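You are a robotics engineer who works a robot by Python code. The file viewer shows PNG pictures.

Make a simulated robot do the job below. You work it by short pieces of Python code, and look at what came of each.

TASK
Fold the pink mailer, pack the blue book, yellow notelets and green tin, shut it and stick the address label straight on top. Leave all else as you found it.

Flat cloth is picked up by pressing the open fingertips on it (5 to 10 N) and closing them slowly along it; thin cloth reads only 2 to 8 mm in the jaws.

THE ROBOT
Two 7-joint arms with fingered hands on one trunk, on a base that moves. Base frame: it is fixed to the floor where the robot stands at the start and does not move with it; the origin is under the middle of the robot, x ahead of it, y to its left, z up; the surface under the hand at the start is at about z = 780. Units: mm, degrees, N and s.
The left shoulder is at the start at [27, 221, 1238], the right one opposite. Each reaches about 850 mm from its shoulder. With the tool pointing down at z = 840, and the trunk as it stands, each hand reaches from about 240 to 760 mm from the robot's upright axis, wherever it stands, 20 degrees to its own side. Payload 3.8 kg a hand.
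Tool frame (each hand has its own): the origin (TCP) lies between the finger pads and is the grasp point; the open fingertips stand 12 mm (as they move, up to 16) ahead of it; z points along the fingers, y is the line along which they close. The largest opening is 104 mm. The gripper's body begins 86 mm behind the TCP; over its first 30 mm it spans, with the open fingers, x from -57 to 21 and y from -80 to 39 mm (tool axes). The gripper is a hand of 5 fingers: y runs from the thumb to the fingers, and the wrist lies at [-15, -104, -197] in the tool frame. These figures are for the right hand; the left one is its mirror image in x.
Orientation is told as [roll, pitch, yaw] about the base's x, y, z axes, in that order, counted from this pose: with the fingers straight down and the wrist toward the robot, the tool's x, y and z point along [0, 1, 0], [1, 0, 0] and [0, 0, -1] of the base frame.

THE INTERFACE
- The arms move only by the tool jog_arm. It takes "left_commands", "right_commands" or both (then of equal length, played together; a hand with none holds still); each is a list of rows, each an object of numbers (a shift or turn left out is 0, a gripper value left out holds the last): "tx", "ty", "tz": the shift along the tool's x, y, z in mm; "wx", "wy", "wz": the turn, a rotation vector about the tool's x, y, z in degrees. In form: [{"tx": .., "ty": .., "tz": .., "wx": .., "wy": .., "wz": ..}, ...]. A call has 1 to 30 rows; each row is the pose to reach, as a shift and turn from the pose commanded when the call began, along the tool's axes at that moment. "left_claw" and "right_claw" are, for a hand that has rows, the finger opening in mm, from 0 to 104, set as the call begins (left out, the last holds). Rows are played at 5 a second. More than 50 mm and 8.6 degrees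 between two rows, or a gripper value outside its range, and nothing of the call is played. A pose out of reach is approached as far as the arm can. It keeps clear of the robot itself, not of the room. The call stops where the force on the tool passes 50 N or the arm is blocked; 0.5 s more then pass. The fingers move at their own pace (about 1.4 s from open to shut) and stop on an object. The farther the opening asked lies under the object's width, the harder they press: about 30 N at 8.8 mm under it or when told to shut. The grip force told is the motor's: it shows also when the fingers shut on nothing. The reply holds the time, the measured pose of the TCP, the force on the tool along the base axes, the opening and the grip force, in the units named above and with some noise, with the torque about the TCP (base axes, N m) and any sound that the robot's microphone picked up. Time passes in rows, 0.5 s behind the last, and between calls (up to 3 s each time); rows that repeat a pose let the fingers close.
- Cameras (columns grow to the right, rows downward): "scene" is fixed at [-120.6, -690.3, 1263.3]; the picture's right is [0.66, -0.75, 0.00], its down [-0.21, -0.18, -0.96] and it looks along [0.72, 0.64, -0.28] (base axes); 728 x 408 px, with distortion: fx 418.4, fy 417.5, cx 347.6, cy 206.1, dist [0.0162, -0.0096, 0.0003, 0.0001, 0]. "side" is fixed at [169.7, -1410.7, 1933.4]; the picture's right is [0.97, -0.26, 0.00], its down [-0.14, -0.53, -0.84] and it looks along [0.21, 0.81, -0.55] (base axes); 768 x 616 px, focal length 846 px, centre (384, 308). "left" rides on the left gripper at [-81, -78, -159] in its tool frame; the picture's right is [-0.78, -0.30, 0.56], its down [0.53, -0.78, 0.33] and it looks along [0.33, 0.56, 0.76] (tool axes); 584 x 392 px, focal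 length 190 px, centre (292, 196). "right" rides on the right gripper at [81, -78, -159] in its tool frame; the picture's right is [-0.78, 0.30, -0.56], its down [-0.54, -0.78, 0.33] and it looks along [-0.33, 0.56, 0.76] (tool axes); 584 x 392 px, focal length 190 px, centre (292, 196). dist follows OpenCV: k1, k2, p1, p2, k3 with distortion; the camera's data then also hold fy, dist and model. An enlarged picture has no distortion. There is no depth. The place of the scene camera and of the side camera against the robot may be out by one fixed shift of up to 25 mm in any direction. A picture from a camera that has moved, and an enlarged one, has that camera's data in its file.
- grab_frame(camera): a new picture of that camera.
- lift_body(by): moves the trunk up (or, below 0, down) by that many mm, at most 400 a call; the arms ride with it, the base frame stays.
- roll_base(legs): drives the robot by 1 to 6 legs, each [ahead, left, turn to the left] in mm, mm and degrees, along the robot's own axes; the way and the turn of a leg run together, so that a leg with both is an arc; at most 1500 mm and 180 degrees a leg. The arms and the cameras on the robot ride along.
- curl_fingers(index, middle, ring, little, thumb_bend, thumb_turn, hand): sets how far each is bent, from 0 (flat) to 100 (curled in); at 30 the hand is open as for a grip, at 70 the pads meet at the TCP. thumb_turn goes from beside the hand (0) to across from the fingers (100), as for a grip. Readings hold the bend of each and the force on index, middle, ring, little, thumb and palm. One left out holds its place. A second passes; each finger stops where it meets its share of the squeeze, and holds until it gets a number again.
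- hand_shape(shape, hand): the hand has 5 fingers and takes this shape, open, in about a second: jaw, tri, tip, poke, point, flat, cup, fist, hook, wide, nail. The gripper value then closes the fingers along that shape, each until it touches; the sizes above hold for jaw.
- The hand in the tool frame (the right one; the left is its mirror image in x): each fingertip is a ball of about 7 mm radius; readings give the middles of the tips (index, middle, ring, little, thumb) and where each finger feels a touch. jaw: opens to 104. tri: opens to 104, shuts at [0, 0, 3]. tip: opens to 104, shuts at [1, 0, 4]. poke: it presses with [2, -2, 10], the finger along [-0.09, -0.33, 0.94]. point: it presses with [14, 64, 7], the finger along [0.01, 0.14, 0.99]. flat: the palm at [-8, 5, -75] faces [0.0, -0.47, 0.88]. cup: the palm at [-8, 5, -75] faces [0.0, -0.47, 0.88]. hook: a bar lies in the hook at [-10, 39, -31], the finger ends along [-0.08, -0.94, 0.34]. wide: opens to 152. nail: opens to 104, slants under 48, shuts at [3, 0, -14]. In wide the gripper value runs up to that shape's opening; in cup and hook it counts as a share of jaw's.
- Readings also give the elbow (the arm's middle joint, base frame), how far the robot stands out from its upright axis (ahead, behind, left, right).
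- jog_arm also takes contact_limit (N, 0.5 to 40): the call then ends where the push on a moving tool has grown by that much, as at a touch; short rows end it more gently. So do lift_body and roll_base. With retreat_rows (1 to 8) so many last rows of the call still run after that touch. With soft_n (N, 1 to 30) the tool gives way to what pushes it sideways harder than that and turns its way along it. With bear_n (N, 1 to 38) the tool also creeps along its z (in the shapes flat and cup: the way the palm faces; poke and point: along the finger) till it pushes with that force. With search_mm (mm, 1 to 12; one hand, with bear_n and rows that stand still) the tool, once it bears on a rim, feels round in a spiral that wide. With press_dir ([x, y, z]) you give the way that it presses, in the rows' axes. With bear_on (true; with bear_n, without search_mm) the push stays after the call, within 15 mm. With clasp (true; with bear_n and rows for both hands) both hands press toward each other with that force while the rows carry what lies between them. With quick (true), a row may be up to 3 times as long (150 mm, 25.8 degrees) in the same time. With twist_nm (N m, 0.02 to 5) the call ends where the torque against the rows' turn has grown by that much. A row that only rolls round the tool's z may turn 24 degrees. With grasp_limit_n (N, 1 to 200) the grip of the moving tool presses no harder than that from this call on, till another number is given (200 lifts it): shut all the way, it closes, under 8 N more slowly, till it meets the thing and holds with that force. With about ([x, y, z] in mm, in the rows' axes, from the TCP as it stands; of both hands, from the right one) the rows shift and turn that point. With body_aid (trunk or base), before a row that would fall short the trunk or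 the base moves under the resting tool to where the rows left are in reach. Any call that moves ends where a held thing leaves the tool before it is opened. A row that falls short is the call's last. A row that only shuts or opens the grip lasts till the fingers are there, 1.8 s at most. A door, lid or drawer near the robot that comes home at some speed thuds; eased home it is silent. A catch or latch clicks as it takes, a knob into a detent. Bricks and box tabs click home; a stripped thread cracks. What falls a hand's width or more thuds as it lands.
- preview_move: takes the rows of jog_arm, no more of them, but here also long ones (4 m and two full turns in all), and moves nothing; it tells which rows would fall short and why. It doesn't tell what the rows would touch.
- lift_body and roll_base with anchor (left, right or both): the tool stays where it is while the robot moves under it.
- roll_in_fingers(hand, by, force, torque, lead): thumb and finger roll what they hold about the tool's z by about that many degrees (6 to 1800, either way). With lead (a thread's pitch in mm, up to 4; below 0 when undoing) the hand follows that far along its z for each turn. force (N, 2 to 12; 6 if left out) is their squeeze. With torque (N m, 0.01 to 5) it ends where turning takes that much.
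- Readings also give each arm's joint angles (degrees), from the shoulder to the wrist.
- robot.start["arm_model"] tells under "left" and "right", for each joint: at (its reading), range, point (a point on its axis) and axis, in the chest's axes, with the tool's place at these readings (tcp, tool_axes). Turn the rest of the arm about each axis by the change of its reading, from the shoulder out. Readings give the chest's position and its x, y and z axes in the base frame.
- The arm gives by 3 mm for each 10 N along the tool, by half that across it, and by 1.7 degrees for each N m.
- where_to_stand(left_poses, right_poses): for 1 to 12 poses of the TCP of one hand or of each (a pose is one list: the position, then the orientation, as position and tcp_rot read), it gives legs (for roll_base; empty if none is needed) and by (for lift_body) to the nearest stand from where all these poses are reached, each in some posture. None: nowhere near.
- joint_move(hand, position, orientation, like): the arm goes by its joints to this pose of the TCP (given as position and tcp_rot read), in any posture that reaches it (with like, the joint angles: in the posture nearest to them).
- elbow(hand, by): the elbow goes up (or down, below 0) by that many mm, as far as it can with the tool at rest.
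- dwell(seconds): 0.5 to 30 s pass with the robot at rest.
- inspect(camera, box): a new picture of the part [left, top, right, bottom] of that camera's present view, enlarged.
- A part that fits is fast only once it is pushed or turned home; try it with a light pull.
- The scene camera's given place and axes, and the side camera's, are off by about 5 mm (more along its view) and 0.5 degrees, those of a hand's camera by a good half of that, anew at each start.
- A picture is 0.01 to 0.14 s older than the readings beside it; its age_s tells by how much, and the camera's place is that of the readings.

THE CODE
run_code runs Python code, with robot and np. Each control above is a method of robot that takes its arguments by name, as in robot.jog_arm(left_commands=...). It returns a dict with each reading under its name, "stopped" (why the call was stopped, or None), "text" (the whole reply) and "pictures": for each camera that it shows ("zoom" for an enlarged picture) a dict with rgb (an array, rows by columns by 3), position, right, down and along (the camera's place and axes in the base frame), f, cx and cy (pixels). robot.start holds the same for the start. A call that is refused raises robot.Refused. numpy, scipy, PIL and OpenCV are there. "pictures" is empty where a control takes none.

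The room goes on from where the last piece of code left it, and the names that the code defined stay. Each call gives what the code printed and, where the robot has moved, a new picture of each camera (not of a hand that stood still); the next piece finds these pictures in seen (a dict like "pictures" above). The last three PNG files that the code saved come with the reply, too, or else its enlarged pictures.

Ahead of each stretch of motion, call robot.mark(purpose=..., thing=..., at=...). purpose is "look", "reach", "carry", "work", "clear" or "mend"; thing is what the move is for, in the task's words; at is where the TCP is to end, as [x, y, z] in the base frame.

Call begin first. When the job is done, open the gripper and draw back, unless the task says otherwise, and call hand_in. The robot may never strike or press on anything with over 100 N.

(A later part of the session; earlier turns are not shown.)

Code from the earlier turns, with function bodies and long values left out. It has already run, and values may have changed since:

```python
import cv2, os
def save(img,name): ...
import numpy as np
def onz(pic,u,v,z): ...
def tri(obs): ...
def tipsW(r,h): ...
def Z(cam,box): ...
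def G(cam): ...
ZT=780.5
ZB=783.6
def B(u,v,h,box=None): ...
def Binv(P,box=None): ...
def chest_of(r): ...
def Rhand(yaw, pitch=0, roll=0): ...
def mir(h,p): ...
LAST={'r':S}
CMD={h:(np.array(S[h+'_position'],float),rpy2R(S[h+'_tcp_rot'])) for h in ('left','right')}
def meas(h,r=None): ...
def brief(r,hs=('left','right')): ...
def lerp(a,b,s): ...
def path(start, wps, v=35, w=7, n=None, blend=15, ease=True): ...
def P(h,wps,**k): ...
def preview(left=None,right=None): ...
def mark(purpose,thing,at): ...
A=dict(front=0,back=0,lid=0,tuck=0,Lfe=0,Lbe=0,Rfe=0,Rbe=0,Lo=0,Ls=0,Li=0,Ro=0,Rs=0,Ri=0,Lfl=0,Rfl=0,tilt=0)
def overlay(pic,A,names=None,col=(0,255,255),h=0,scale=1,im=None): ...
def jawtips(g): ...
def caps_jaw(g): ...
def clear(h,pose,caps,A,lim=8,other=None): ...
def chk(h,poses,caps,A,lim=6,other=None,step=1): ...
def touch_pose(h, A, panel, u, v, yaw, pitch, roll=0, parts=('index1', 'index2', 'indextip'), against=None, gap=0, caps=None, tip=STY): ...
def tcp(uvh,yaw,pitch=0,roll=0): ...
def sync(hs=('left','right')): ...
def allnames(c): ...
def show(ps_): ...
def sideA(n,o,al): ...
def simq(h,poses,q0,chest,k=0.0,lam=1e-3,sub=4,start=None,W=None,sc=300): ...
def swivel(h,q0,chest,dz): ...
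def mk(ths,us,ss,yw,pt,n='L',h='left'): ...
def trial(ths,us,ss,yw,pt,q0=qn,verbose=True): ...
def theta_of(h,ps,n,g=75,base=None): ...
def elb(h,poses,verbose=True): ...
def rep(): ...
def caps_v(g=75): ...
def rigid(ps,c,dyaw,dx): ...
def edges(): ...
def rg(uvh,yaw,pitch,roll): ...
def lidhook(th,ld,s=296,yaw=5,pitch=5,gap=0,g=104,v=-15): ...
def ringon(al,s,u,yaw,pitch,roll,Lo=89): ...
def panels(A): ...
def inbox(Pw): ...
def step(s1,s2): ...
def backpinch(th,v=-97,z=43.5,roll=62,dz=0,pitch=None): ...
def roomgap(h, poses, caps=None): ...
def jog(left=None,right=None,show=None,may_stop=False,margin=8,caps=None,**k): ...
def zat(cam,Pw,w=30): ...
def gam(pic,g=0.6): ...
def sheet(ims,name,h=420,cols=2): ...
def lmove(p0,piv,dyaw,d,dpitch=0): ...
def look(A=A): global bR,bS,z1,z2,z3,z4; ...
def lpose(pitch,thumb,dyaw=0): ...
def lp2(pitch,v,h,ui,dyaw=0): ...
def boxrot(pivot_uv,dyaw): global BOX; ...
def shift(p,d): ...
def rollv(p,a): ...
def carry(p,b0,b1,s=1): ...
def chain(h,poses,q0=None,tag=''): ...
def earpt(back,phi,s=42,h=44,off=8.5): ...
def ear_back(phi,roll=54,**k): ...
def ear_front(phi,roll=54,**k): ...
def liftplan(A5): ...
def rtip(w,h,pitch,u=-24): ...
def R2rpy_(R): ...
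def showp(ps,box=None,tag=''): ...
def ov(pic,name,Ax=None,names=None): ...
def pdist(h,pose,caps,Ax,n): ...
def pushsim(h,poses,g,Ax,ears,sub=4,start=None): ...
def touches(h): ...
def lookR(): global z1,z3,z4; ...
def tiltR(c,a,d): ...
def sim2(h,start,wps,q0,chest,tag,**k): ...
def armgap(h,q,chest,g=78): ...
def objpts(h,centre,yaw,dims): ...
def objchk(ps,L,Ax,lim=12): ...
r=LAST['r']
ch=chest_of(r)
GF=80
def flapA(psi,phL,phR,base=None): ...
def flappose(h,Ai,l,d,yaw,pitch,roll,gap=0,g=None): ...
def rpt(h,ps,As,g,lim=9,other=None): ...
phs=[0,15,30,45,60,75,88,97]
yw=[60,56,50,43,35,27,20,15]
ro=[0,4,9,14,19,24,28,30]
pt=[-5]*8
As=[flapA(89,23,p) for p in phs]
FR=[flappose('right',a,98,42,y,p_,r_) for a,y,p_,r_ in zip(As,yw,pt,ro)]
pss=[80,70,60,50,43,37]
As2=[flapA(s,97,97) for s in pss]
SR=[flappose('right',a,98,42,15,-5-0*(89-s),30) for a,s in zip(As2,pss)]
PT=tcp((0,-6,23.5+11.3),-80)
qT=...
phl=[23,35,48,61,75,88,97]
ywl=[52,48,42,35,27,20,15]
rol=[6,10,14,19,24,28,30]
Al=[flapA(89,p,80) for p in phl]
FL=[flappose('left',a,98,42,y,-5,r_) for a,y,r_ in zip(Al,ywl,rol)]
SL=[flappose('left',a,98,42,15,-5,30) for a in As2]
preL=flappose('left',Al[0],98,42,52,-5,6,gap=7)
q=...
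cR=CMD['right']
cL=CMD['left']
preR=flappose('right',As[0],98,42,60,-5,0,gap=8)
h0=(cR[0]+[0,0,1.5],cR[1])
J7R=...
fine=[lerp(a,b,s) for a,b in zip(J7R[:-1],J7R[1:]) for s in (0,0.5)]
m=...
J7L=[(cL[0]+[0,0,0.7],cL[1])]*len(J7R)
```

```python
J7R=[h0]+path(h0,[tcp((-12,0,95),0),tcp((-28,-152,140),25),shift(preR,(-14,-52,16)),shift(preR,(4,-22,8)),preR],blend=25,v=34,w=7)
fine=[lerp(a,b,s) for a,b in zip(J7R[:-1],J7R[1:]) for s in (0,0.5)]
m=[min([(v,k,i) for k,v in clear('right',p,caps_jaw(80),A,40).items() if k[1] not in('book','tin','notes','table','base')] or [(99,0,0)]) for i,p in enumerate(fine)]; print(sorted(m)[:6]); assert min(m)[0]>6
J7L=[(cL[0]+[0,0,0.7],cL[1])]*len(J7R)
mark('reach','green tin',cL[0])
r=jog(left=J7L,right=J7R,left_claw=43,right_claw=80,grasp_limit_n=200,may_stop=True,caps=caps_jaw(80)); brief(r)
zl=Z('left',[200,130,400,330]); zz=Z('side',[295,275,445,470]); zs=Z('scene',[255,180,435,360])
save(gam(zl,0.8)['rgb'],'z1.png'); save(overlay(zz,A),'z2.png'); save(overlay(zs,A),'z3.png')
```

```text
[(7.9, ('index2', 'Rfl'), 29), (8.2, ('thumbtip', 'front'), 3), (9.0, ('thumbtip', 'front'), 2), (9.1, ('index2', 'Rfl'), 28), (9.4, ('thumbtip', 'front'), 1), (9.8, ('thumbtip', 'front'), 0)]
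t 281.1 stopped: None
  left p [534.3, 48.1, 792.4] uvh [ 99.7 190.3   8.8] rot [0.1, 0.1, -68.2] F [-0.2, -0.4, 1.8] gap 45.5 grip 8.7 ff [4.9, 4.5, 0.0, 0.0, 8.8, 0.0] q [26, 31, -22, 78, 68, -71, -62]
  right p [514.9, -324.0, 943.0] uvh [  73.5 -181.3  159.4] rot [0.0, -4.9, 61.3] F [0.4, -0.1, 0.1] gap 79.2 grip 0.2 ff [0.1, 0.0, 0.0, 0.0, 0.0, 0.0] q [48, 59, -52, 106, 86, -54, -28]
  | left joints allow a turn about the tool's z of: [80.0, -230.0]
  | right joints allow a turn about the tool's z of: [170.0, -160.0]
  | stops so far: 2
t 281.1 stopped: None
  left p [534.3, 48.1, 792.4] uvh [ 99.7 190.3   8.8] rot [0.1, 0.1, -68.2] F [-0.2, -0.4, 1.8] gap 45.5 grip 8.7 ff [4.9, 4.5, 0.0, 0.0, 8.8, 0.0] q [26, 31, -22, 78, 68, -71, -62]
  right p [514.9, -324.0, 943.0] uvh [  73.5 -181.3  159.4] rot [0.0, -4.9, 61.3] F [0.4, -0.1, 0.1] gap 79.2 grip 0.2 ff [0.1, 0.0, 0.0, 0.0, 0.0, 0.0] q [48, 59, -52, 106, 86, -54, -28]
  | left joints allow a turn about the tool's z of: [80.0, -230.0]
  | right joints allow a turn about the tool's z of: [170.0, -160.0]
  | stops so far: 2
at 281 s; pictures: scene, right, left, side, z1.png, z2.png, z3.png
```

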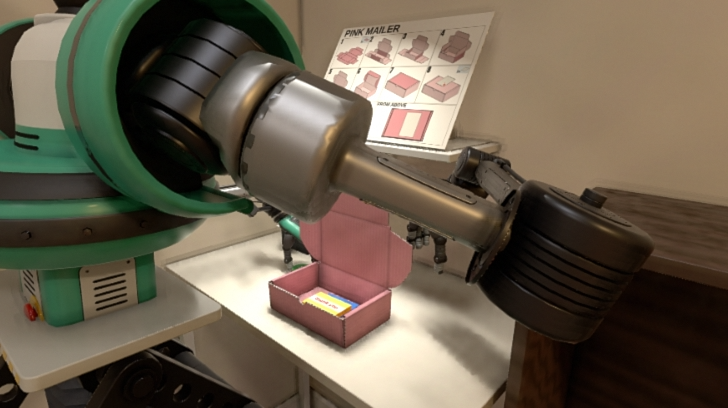

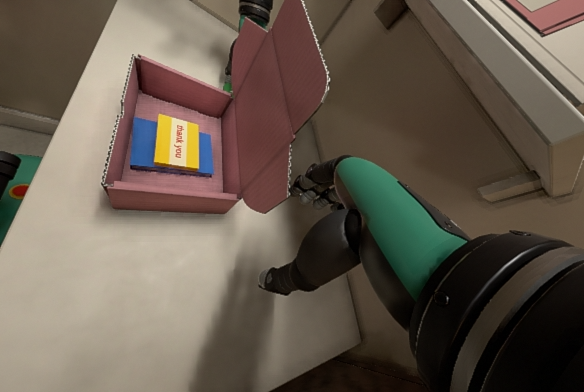

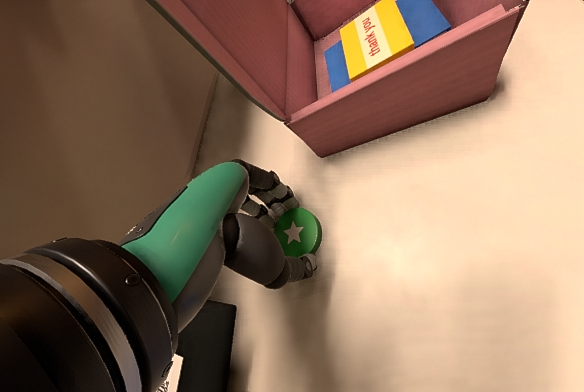

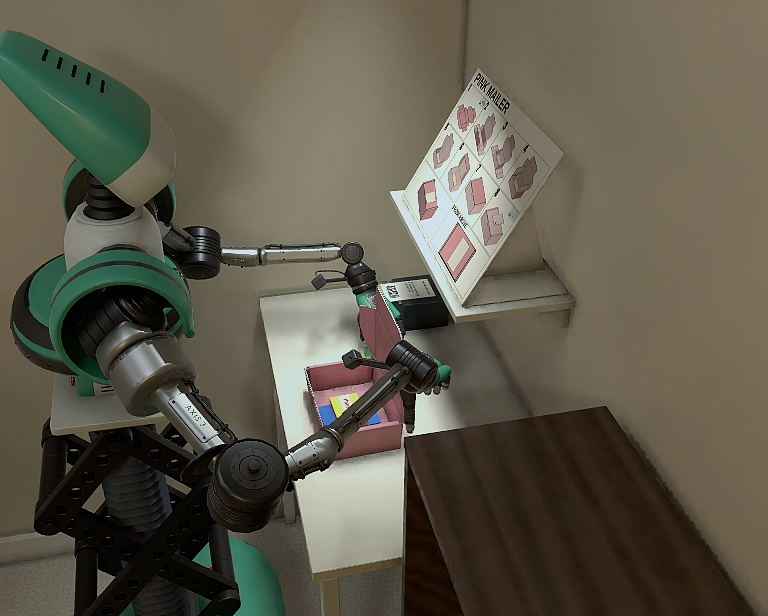

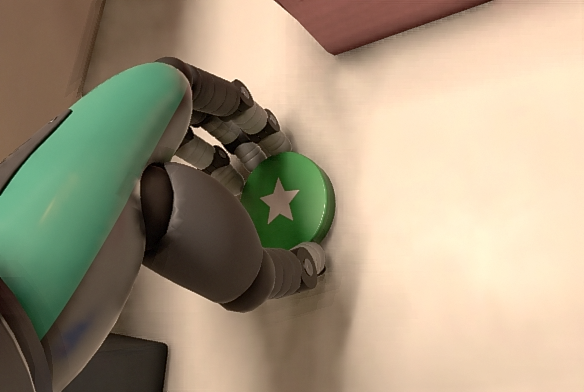

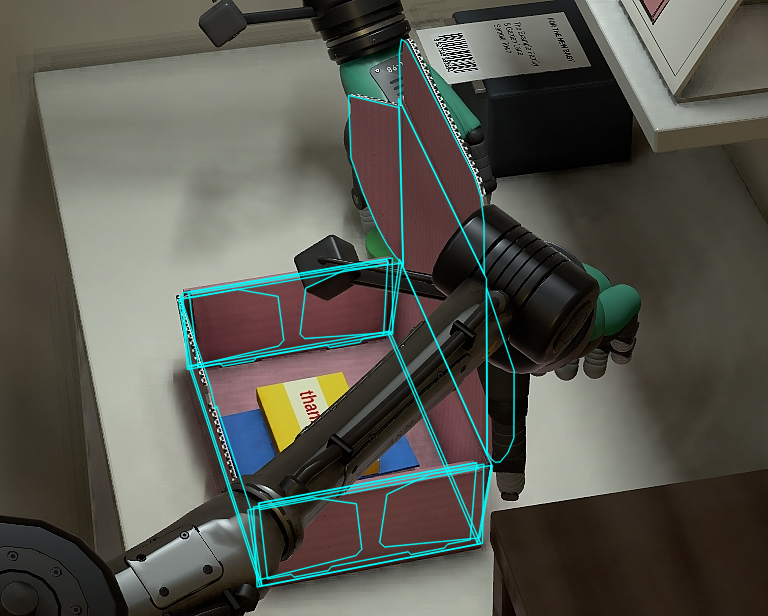

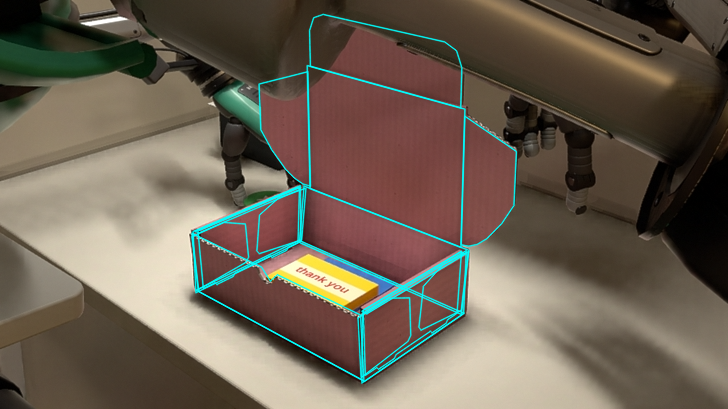

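```python
pr=G('right'); Nq=Binv(np.array([onz(pr,u,v,ZB+23.5) for u,v in ((159,113),(199,124),(198,169),(155,163))])); print(Nq.round(1),Nq.mean(0).round(1))
sync(('left',)); cL=CMD['left']
TL=objpts('left',np.array([536,48.5,786.8]),0,(46,46,12.5))
nc=Nq.mean(0); PT=tcp((nc[0]-1,nc[1],23.5+(cL[0][2]-ZT)-2.6),-80)
s1=(cL[0]+[0,0,4],cL[1])
J8=[s1]+path(s1,[(cL[0]+[-3,12,45],cL[1]),tcp((45,232,72),-72),tcp((-24,215,94),-77),tcp((-32,100,100),-80),tcp((-8,nc[1],96),-80),shift(PT,(0,0,5))],blend=26,v=34)+[PT]
fine=[lerp(a,b,s) for a,b in zip(J8[:-1],J8[1:]) for s in (0,0.5)]
oth=('right',CMD['right'],caps_jaw(80))
m=[min([(v,k,i) for k,v in clear('left',p,caps_jaw(47),A,40,oth).items() if k[1] not in('book','tin','notes','table','base')] or [(99,0,0)]) for i,p in enumerate(fine)]; print(sorted(m)[:6]); objchk(J8,TL,A); assert min(m)[0]>3
print(roomgap('left',J8,caps_jaw(47)))
pv=preview(left=J8); assert 'every row is in reach' in pv['text']
mark('carry','green tin',PT[0])
r=jog(left=J8,may_stop=True,caps=caps_jaw(47)); brief(r)
zl=Z('left',[180,110,420,350]); zr=Z('right',[80,0,340,230]); zs=Z('scene',[255,180,435,360])
save(gam(zl,0.8)['rgb'],'z1.png'); save(gam(zr,0.75)['rgb'],'z2.png'); save(zs['rgb'],'z3.png')
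```

```text
[[-36.   48.   23.5]
 [ 22.5  49.7  23.5]
 [ 21.8 -43.5  23.5]
 [-33.9 -45.2  23.5]] [-6.4  2.3 23.5]
[(17.7, ('wmotor', 'tuck'), 30), (17.7, ('wmotor', 'tuck'), 31), (17.8, ('wmotor', 'tuck'), 29), (18.4, ('wmotor', 'tuck'), 28), (19.3, ('little1', 'Lfl'), 13), (19.5, ('little1', 'Lfl'), 14)]
{'cab': (325.0, 'middle1', 14), 'shelf': (60.5, 'wmotor', 2), 'wallL': (31.6, 'elbow', 6), 'wallB': (186.1, 'little1', 0), 'disp': (48.4, 'palm', 0), 'table': (85.4, 'palm', 0)}
preview: every row is in reach
left fingertips at the last pose, as now bent (base frame): [[431.0, -172.0, 813.0], [447.0, -169.0, 813.0], [462.0, -160.0, 817.0], [478.0, -159.0, 829.0], [424.0, -110.0, 814.0]]
t 283.3 stopped: stopped in row 9 (left hand): the held thing left the tool; the commanded pose is now the measured one
  left p [413.2, 52.5, 877.9] uvh [-21.3 196.9  94.3] rot [0.1, -0.2, -76.2] F [0.2, -0.2, 0.3] gap 40.9 grip 0.0 ff [0.1, 0.0, 0.0, 0.1, 0.0, 0.0] q [5, 46, -10, 113, 77, -78, -53]
  | left joints allow a turn about the tool's z of: [160.0, -160.0]
  | stops so far: 2
  | stopped in row 9 (left hand): the held thing left the tool; the commanded pose is now the measured one
t 283.3 stopped: stopped in row 9 (left hand): the held thing left the tool; the commanded pose is now the measured one
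  left p [413.2, 52.5, 877.9] uvh [-21.3 196.9  94.3] rot [0.1, -0.2, -76.2] F [0.2, -0.2, 0.3] gap 40.9 grip 0.0 ff [0.1, 0.0, 0.0, 0.1, 0.0, 0.0] q [5, 46, -10, 113, 77, -78, -53]
  right p [514.9, -323.5, 943.2] uvh [  73.5 -180.8  159.6] rot [-0.1, -5.0, 61.1] F [-0.2, -0.1, -0.3] gap 79.2 grip 0.0 ff [0.1, 0.0, 0.0, 0.0, 0.0, 0.0] q [48, 59, -52, 106, 86, -54, -28]
  | left joints allow a turn about the tool's z of: [160.0, -160.0]
  | stops so far: 2
  | stopped in row 9 (left hand): the held thing left the tool; the commanded pose is now the measured one
at 283 s; pictures: scene, left, side, z1.png, z2.png, z3.png
```

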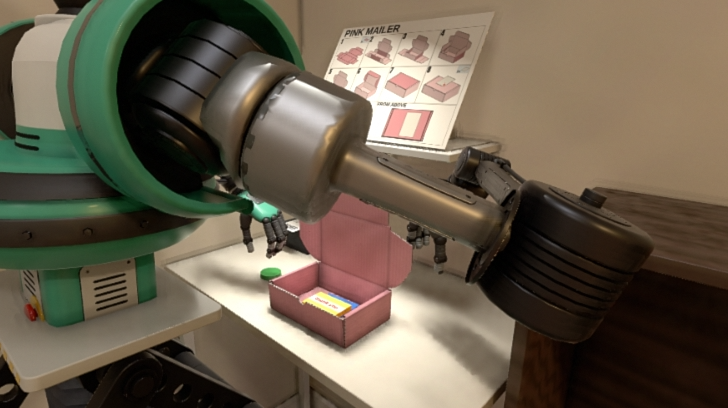

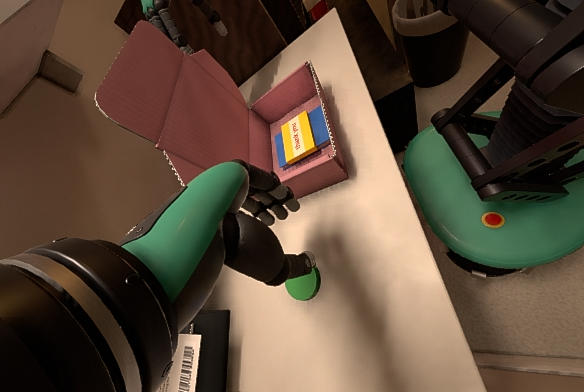

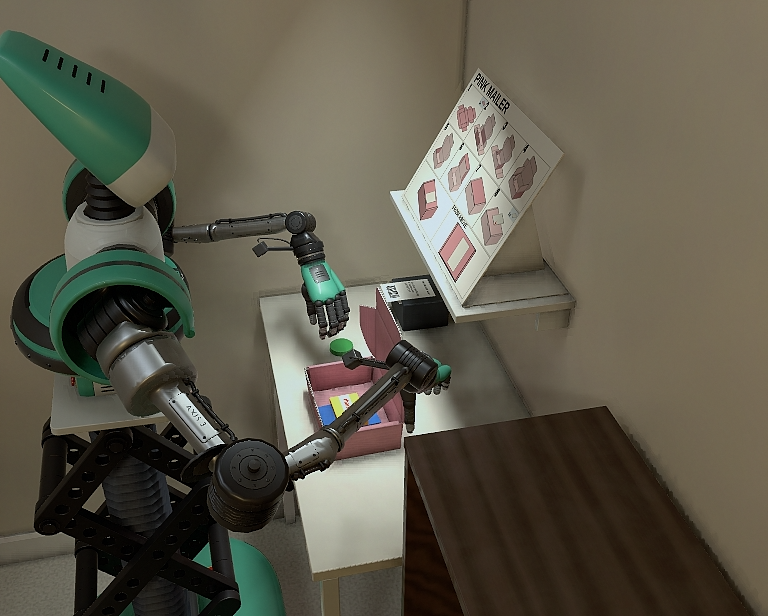

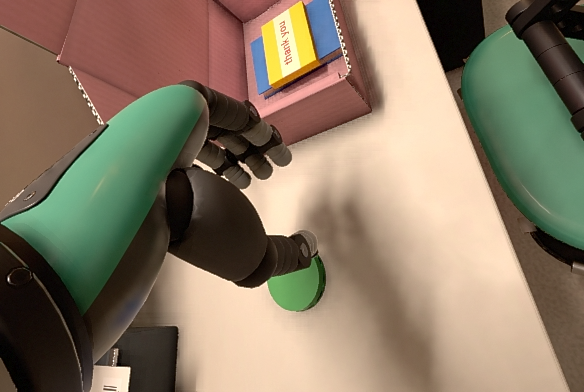

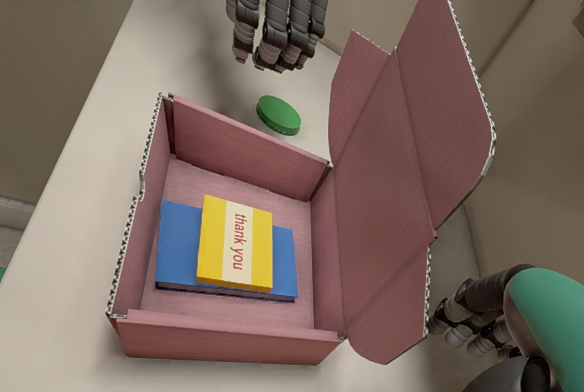

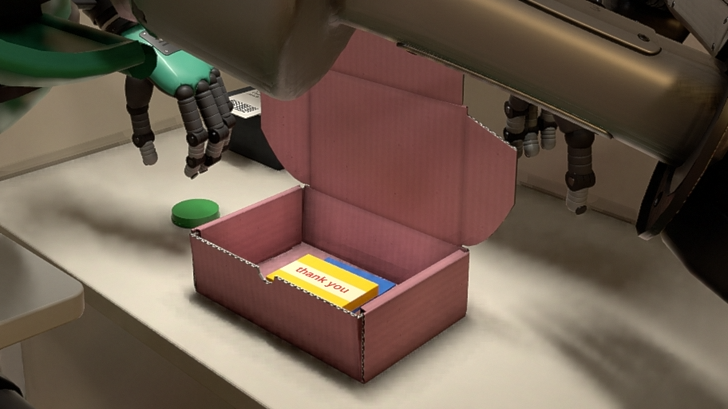

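```python
za=Z('side',[318,328,368,368]); zb=Z('scene',[248,260,294,288]); zc=Z('left',[272,255,338,305])
save(za['rgb'],'z1.png'); save(zb['rgb'],'z2.png'); save(zc['rgb'],'z3.png')
```

```text
at 283 s; pictures: z1.png, z2.png, z3.png
```

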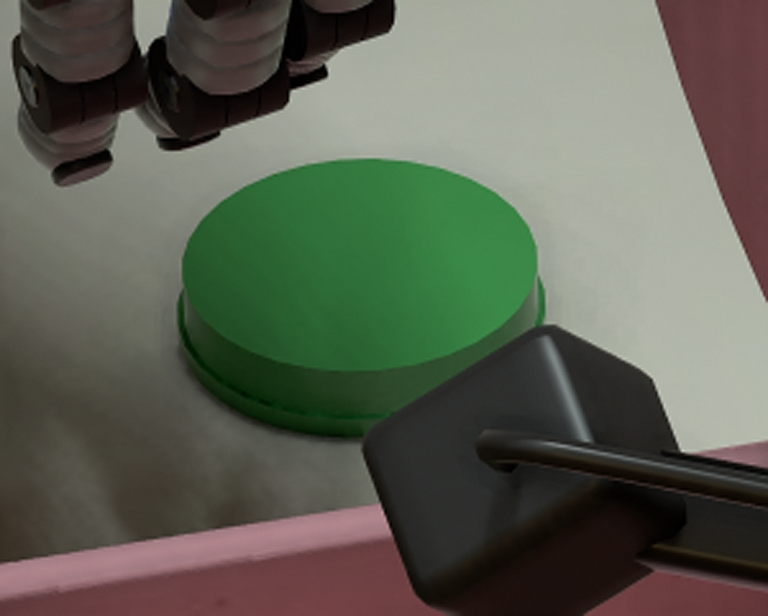

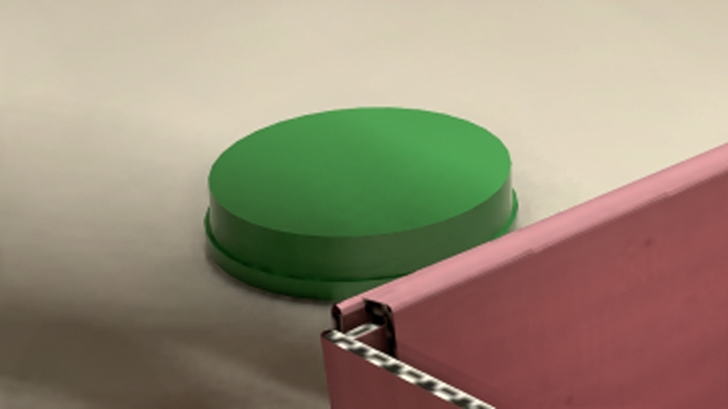

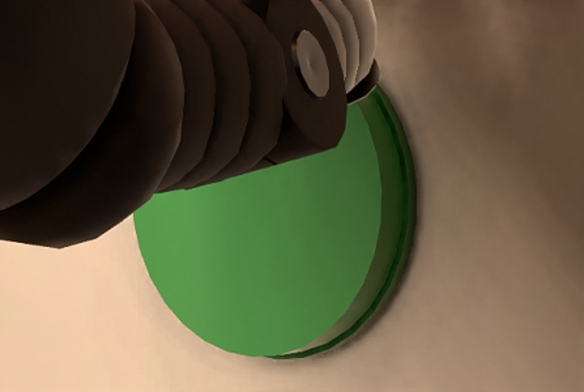

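```python
tp,e=tri([(za,360,264),(zb,360,172)]); print(tp.round(1),e,onz(za,183,264,tp[2]).round(1),onz(za,538,264,tp[2]).round(1))
sync(); cL=CMD['left']
Rt=Rhand(-78,-0.8); tc=np.array([tp[0],tp[1]+1,792.0]); TN=(tc+Rt@np.array([-3.5,0,0]),Rt)
J9=P('left',[(TN[0]+[-3,-2,38],TN[1]),TN],v=26,blend=18)
chk('left',J9,caps_jaw(76),A,lim=12); print(roomgap('left',J9,caps_jaw(76)))
mark('mend','green tin',TN[0])
r=jog(left=J9,left_claw=74,may_stop=True,caps=caps_jaw(76)); brief(r,('left',))
p,R=meas('left'); print('tin in tool',((tp-p)@R).round(1),r['left_fingertips'])
zl=Z('left',[220,150,380,310]); save(gam(zl,0.8)['rgb'],'z1.png')
```

```text
[466.3  89.8 792.6] [0.1, 0.1] [441.4  96.3 792.6] [491.4  83.4 792.6]
3 {'thumbtip|book': 10.8}
4 {'thumbtip|book': -6.3, 'ringtip|tin': 6.0, 'thumbtip|table': 8.2, 'middletip|table': 9.4, 'indextip|table': 9.7}
5 {'thumbtip|book': -8.3, 'thumbtip|table': -0.4, 'middletip|table': 0.8, 'indextip|table': 1.1, 'ringtip|tin': 3.1, 'thumb1|book': 5.0}
{'cab': (520.6, 'middle1', 0), 'shelf': (98.2, 'wmotor', 2), 'wallL': (37.0, 'elbow', 0), 'wallB': (252.1, 'wmotor', 5), 'disp': (71.4, 'palm', 5), 'table': (80.7, 'palm', 5)}
t 285.0 stopped: None
  left p [463.7, 89.7, 790.2] uvh [ 29.8 233.2   6.6] rot [-0.1, -0.7, -78.1] F [-0.7, 0.3, 0.6] gap 76.1 grip 6.6 ff [0.0, 0.6, 0.1, 0.0, 0.3, 0.0] q [14, 40, -16, 88, 77, -76, -72]
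  | left joints allow a turn about the tool's z of: [130.0, -140.0]
  | stops so far: 2
t 285.0 stopped: None
  left p [463.7, 89.7, 790.2] uvh [ 29.8 233.2   6.6] rot [-0.1, -0.7, -78.1] F [-0.7, 0.3, 0.6] gap 76.1 grip 6.6 ff [0.0, 0.6, 0.1, 0.0, 0.3, 0.0] q [14, 40, -16, 88, 77, -76, -72]
  | left joints allow a turn about the tool's z of: [130.0, -140.0]
  | stops so far: 2
tin in tool [ 2.6  0.5 -2.4] [[-6.3, 44.4, 3.3], [10.6, 44.0, 3.9], [26.5, 45.1, 0.1], [42.9, 46.3, -14.2], [-0.7, -45.3, 2.9]]
at 285 s; pictures: scene, left, side, z1.png
```

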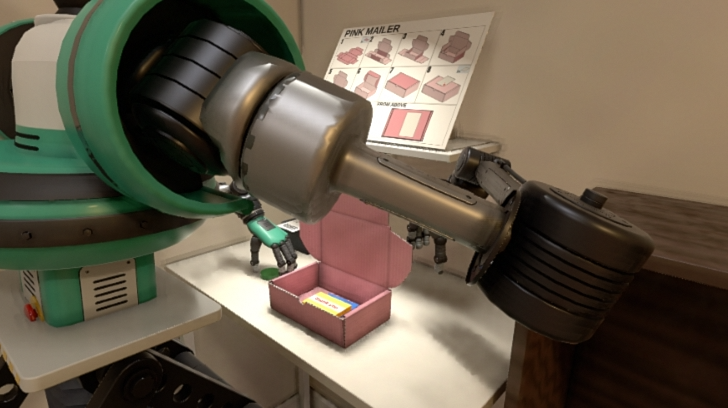

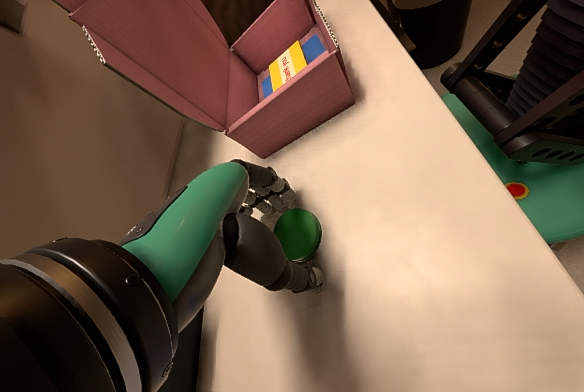

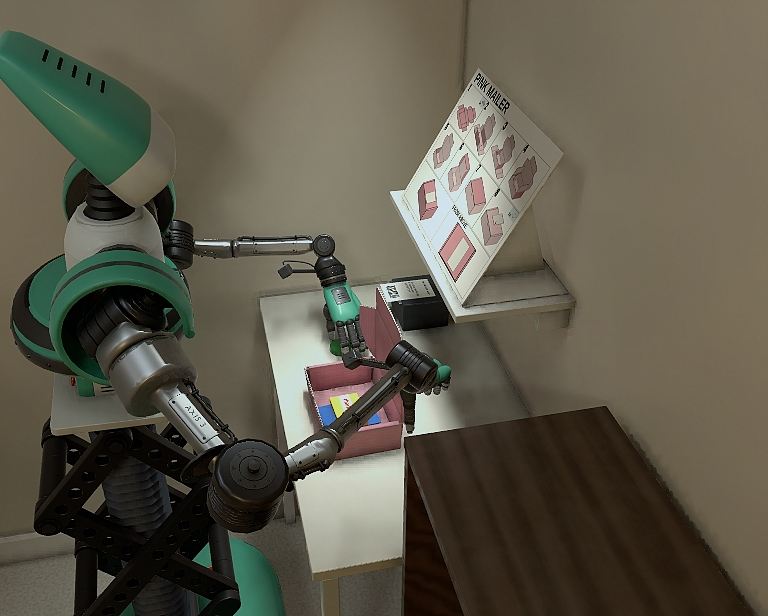

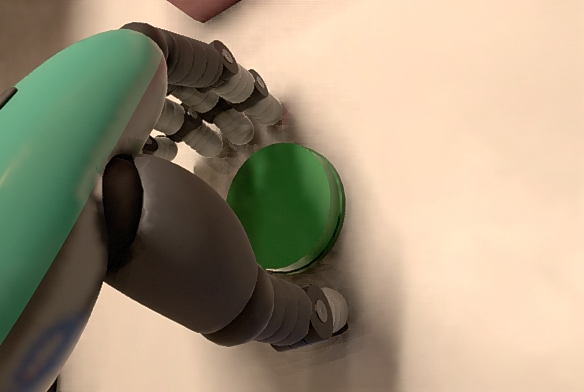

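```python
c=CMD['left']; t=(c[0]+[0,0,-0.3],Rhand(-78,-2))
r=jog(left=[t,t,t],left_claw=0,grasp_limit_n=13,may_stop=True,caps=caps_jaw(60)); brief(r,('left',))
if r['left_finger forces'][4]<8:
    r=robot.dwell(seconds=1.0); LAST['r']=r; brief(r,('left',))
p,R=meas('left'); print(tipsW(r,'left').round(1),[None if t is None else (p+R@np.array(t)).round(1).tolist() for t in r['left_touch']])
zl=Z('left',[220,150,380,310]); save(gam(zl,0.8)['rgb'],'z1.png'); zb=Z('scene',[240,245,304,290]); save(zb['rgb'],'z2.png')
```

```text
t 285.8 stopped: stopped in row 2 (left hand): the held thing left the tool; the commanded pose is now the measured one
  left p [462.9, 91.2, 793.3] uvh [ 29.1 234.7   9.7] rot [-0.1, -1.1, -78.0] F [-0.4, -1.4, 1.1] gap 46.7 grip 13.0 ff [5.7, 4.2, 0.0, 0.1, 9.5, 0.0] q [15, 40, -16, 88, 77, -76, -73]
  | left joints allow a turn about the tool's z of: [130.0, -140.0]
  | stops so far: 2
  | stopped in row 2 (left hand): the held thing left the tool; the commanded pose is now the measured one
t 285.8 stopped: stopped in row 2 (left hand): the held thing left the tool; the commanded pose is now the measured one
  left p [462.9, 91.2, 793.3] uvh [ 29.1 234.7   9.7] rot [-0.1, -1.1, -78.0] F [-0.4, -1.4, 1.1] gap 46.7 grip 13.0 ff [5.7, 4.2, 0.0, 0.1, 9.5, 0.0] q [15, 40, -16, 88, 77, -76, -73]
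  | left joints allow a turn about the tool's z of: [130.0, -140.0]
  | stops so far: 2
  | stopped in row 2 (left hand): the held thing left the tool; the commanded pose is now the measured one
[[463.6  60.  789.9]
 [480.9  62.  789.8]
 [495.1  70.1 793.6]
 [510.9  71.5 805.8]
 [455.5 118.9 789.2]] [[464.4, 63.9, 788.9], [478.2, 66.9, 789.5], None, None, [457.5, 113.9, 788.4]]
at 286 s; pictures: scene, left, side, z1.png, z2.png
```

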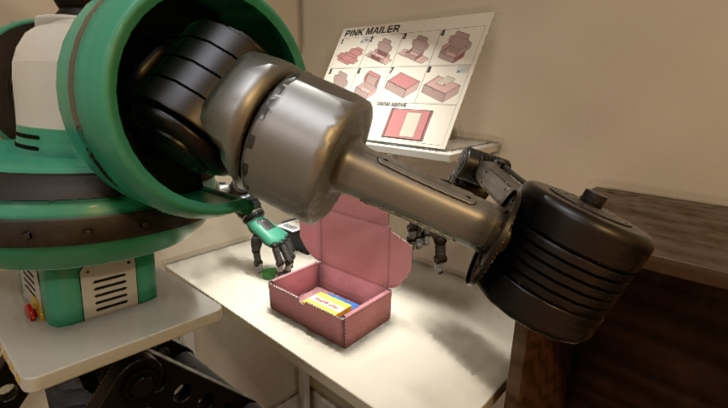

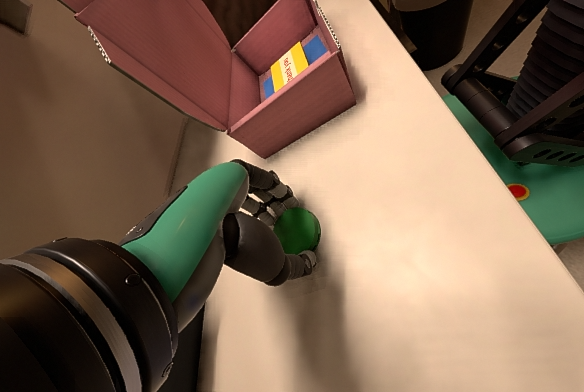

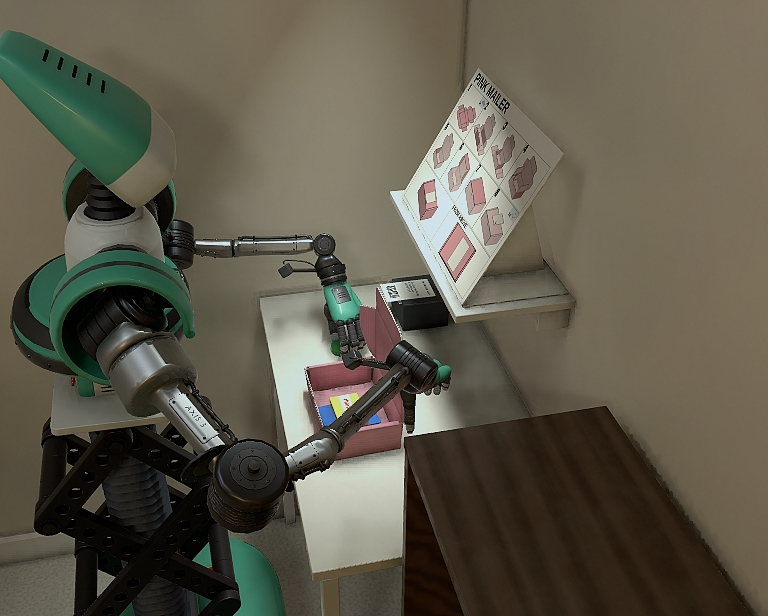

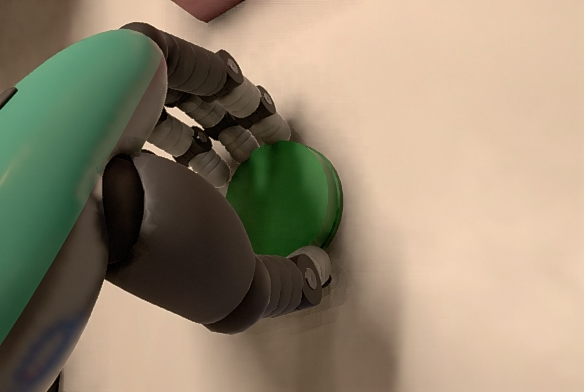

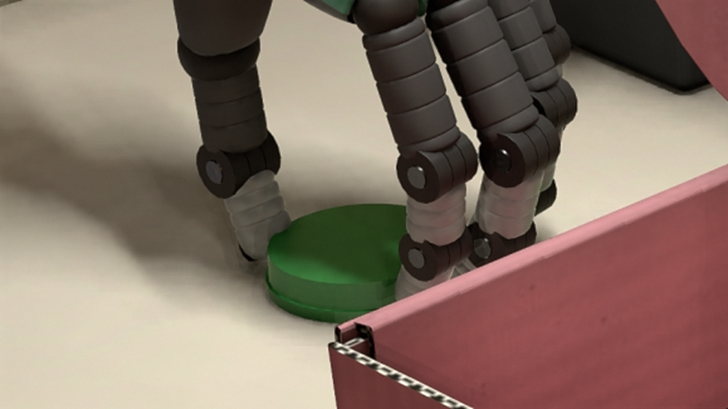

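```python
sync(); c=CMD['left']; z0=Z('left',[250,190,340,280])
mark('carry','green tin',B(-6,2,35))
r=jog(left=[(c[0]+[0,0,4],c[1]),(c[0]+[-2,0,11],c[1])],grasp_limit_n=10,may_stop=True,caps=caps_jaw(50)); brief(r,('left',))
p,R=meas('left'); print(r['left_fingertips'],r['left_touch'])
z1=Z('left',[250,190,340,280]); zb=Z('scene',[240,245,304,290]); sheet([gam(z0,0.8)['rgb'],gam(z1,0.8)['rgb']],'z1.png'); save(zb['rgb'],'z2.png')
```

```text
t 286.7 stopped: None
  left p [460.4, 90.6, 801.6] uvh [ 26.6 234.2  18. ] rot [-0.1, -1.1, -78.0] F [-0.2, 0.2, -0.1] gap 44.5 grip 10.2 ff [5.0, 3.9, 0.0, 0.0, 8.8, 0.0] q [14, 41, -15, 90, 78, -76, -72]
  | left joints allow a turn about the tool's z of: [130.0, -180.0]
  | stops so far: 2
t 286.7 stopped: None
  left p [460.4, 90.6, 801.6] uvh [ 26.6 234.2  18. ] rot [-0.1, -1.1, -78.0] F [-0.2, 0.2, -0.1] gap 44.5 grip 10.2 ff [5.0, 3.9, 0.0, 0.0, 8.8, 0.0] q [14, 41, -15, 90, 78, -76, -72]
  | left joints allow a turn about the tool's z of: [130.0, -180.0]
  | stops so far: 2
[[-7.3, 30.1, 3.6], [11.5, 32.2, 4.1], [27.0, 24.3, 0.1], [42.4, 26.4, -12.2], [0.1, -30.3, 2.8]] [[-4.0, 26.8, 5.8], [10.0, 26.7, 3.7], None, None, [1.1, -25.0, 4.6]]
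at 287 s; pictures: scene, left, side, z1.png, z2.png
```

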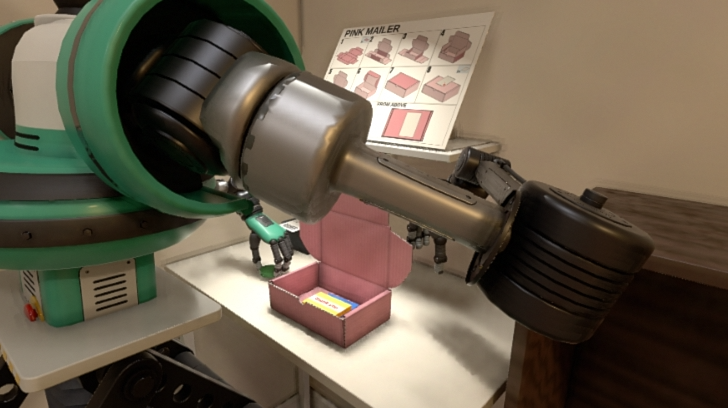

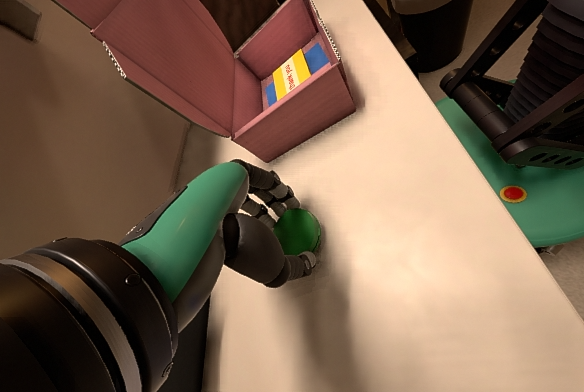

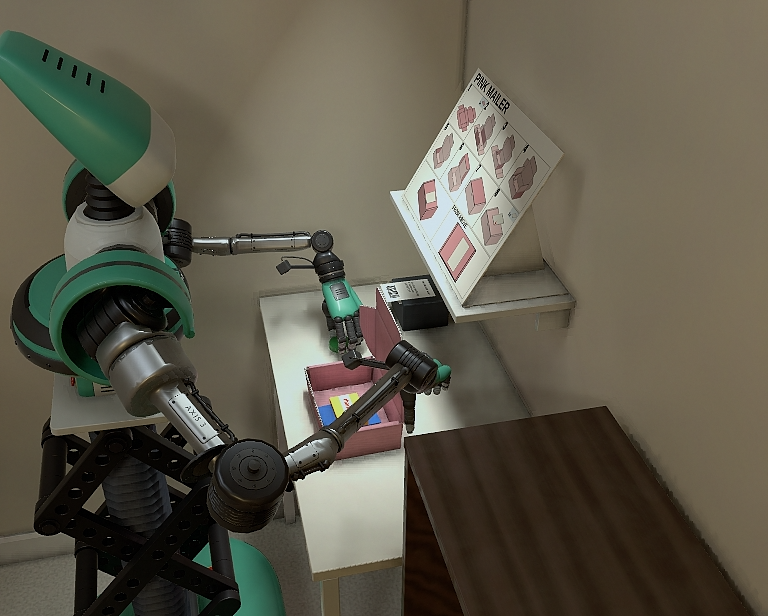

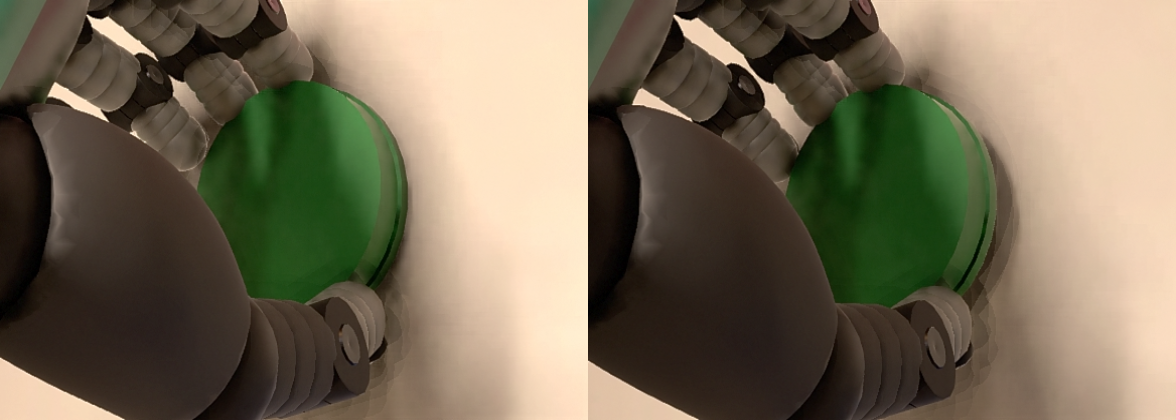

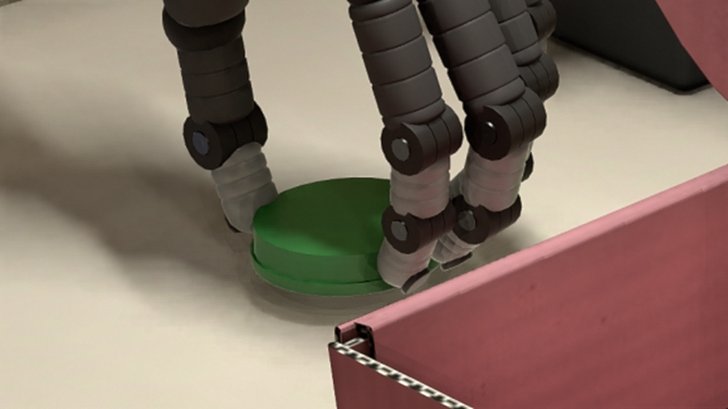

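```python
c=CMD['left']; p,R=meas('left')
TL=objpts('left',p+R@np.array([2.5,0,0])-[0,0,7.3],0,(46,46,12.1))
PT=tcp((nc[0]-1,nc[1],23.5+13.2-2.5),-80,-1.1)
J8=P('left',[tcp((-20,205,86),-79,-1.1),tcp((-28,100,90),-80,-1.1),tcp((-9,nc[1]+6,86),-80,-1.1),shift(PT,(0,0,5))],blend=24,v=38)+[PT]
fine=[lerp(a,b,s) for a,b in zip([c]+J8[:-1],J8) for s in (0,0.5)]
m=[min([(v,k,i) for k,v in clear('left',p_,caps_jaw(47),A,40,oth).items() if k[1] not in('book','tin','notes','table','base')] or [(99,0,0)]) for i,p_ in enumerate(fine)]; print(len(J8),sorted(m)[:6]); objchk(fine,TL,A); assert min(m)[0]>5
r=jog(left=J8,may_stop=True,caps=caps_jaw(47)); brief(r)
zl=Z('left',[220,150,380,310]); zr=Z('right',[80,0,340,230]); zs=Z('scene',[255,180,435,360])
save(gam(zl,0.8)['rgb'],'z1.png'); save(gam(zr,0.75)['rgb'],'z2.png'); save(zs['rgb'],'z3.png')
```

```text
11 [(13.5, ('thumbtip', 'Ls'), 12), (13.7, ('middletip', 'Ls'), 9), (13.9, ('thumbtip', 'Ls'), 13), (15.7, ('little1', 'Lfl'), 7), (17.4, ('middletip', 'Ls'), 10), (17.8, ('little1', 'Lfl'), 6)]
obj 10 {'Ls': 11.7}
obj 11 {'Ls': 11.6}
obj 12 {'Ls': 11.5}
t 288.6 stopped: stopped in row 8 (left hand): the held thing left the tool; the commanded pose is now the measured one
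  left p [412.2, -65.2, 873.2] uvh [-24.5  79.3  89.6] rot [-0.4, -1.0, -78.8] F [-0.2, 0.4, -0.4] gap 22.4 grip 0.0 ff [0.0, 0.0, 0.1, 0.0, 0.0, 0.0] q [16, 36, -27, 114, 64, -78, -42]
  | left joints allow a turn about the tool's z of: [170.0, -130.0]
  | stops so far: 2
  | stopped in row 8 (left hand): the held thing left the tool; the commanded pose is now the measured one
t 288.6 stopped: stopped in row 8 (left hand): the held thing left the tool; the commanded pose is now the measured one
  left p [412.2, -65.2, 873.2] uvh [-24.5  79.3  89.6] rot [-0.4, -1.0, -78.8] F [-0.2, 0.4, -0.4] gap 22.4 grip 0.0 ff [0.0, 0.0, 0.1, 0.0, 0.0, 0.0] q [16, 36, -27, 114, 64, -78, -42]
  right p [514.1, -322.9, 943.2] uvh [  72.7 -180.2  159.6] rot [-0.2, -5.0, 61.1] F [-1.5, -0.6, 0.0] gap 79.2 grip 0.0 ff [0.0, 0.0, 0.1, 0.1, 0.0, 0.0] q [48, 59, -52, 106, 86, -54, -28]
  | left joints allow a turn about the tool's z of: [170.0, -130.0]
  | stops so far: 2
  | stopped in row 8 (left hand): the held thing left the tool; the commanded pose is now the measured one
at 289 s; pictures: scene, left, side, z1.png, z2.png, z3.png
```

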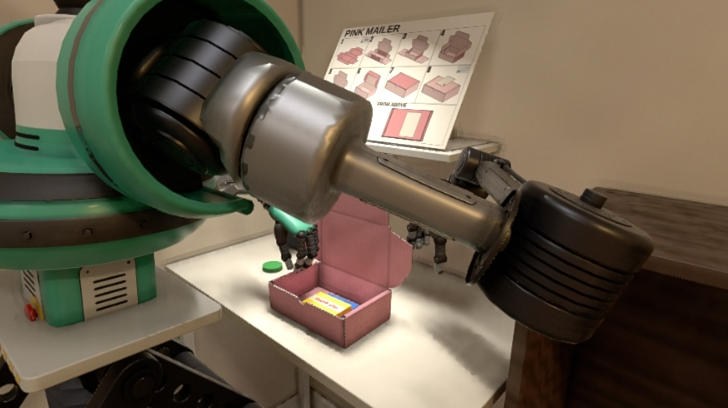

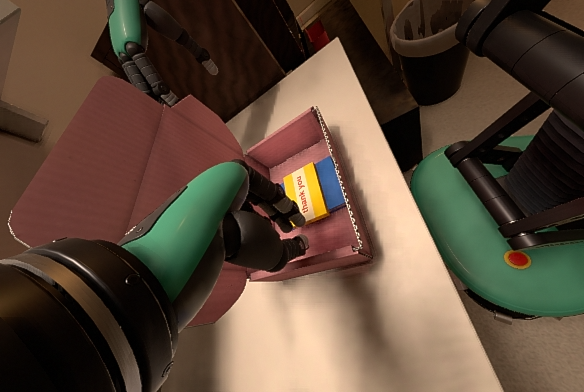

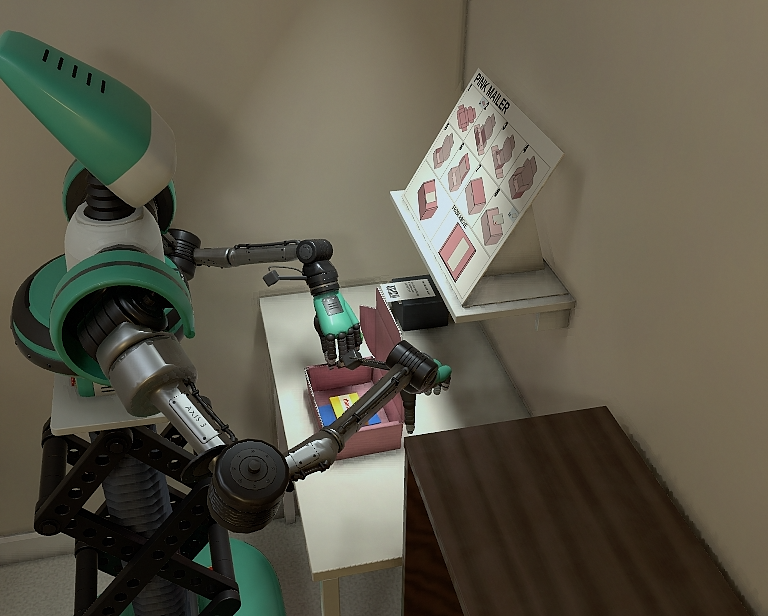

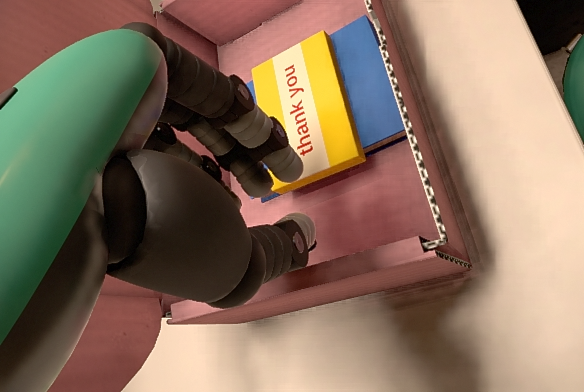

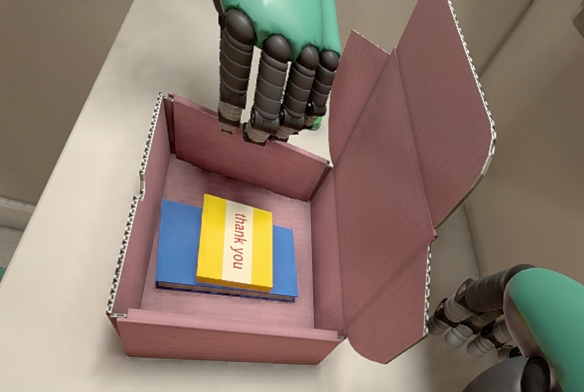

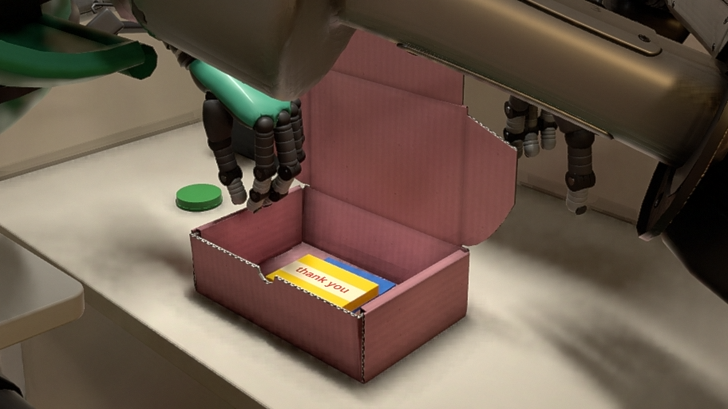

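```python
ps=G('side'); zb=Z('scene',[250,253,296,281]); zr=Z('right',[195,35,255,75]); zl=Z('left',[200,292,350,392])
save(zb['rgb'],'z2.png'); save(zr['rgb'],'z1.png')
a=cv2.resize(gam(z0,0.7)['rgb'],None,fx=2,fy=2,interpolation=cv2.INTER_CUBIC); b=cv2.resize(gam(z1,0.7)['rgb'],None,fx=2,fy=2,interpolation=cv2.INTER_CUBIC)
print(z0['rgb'].shape,z1['rgb'].shape)
mix=np.dstack([a[...,1],b[...,1],b[...,1]]); save(mix[100:700,300:900],'z3.png')
```

```text
(392, 584, 3) (392, 584, 3)
at 289 s; pictures: z2.png, z1.png, z3.png
```

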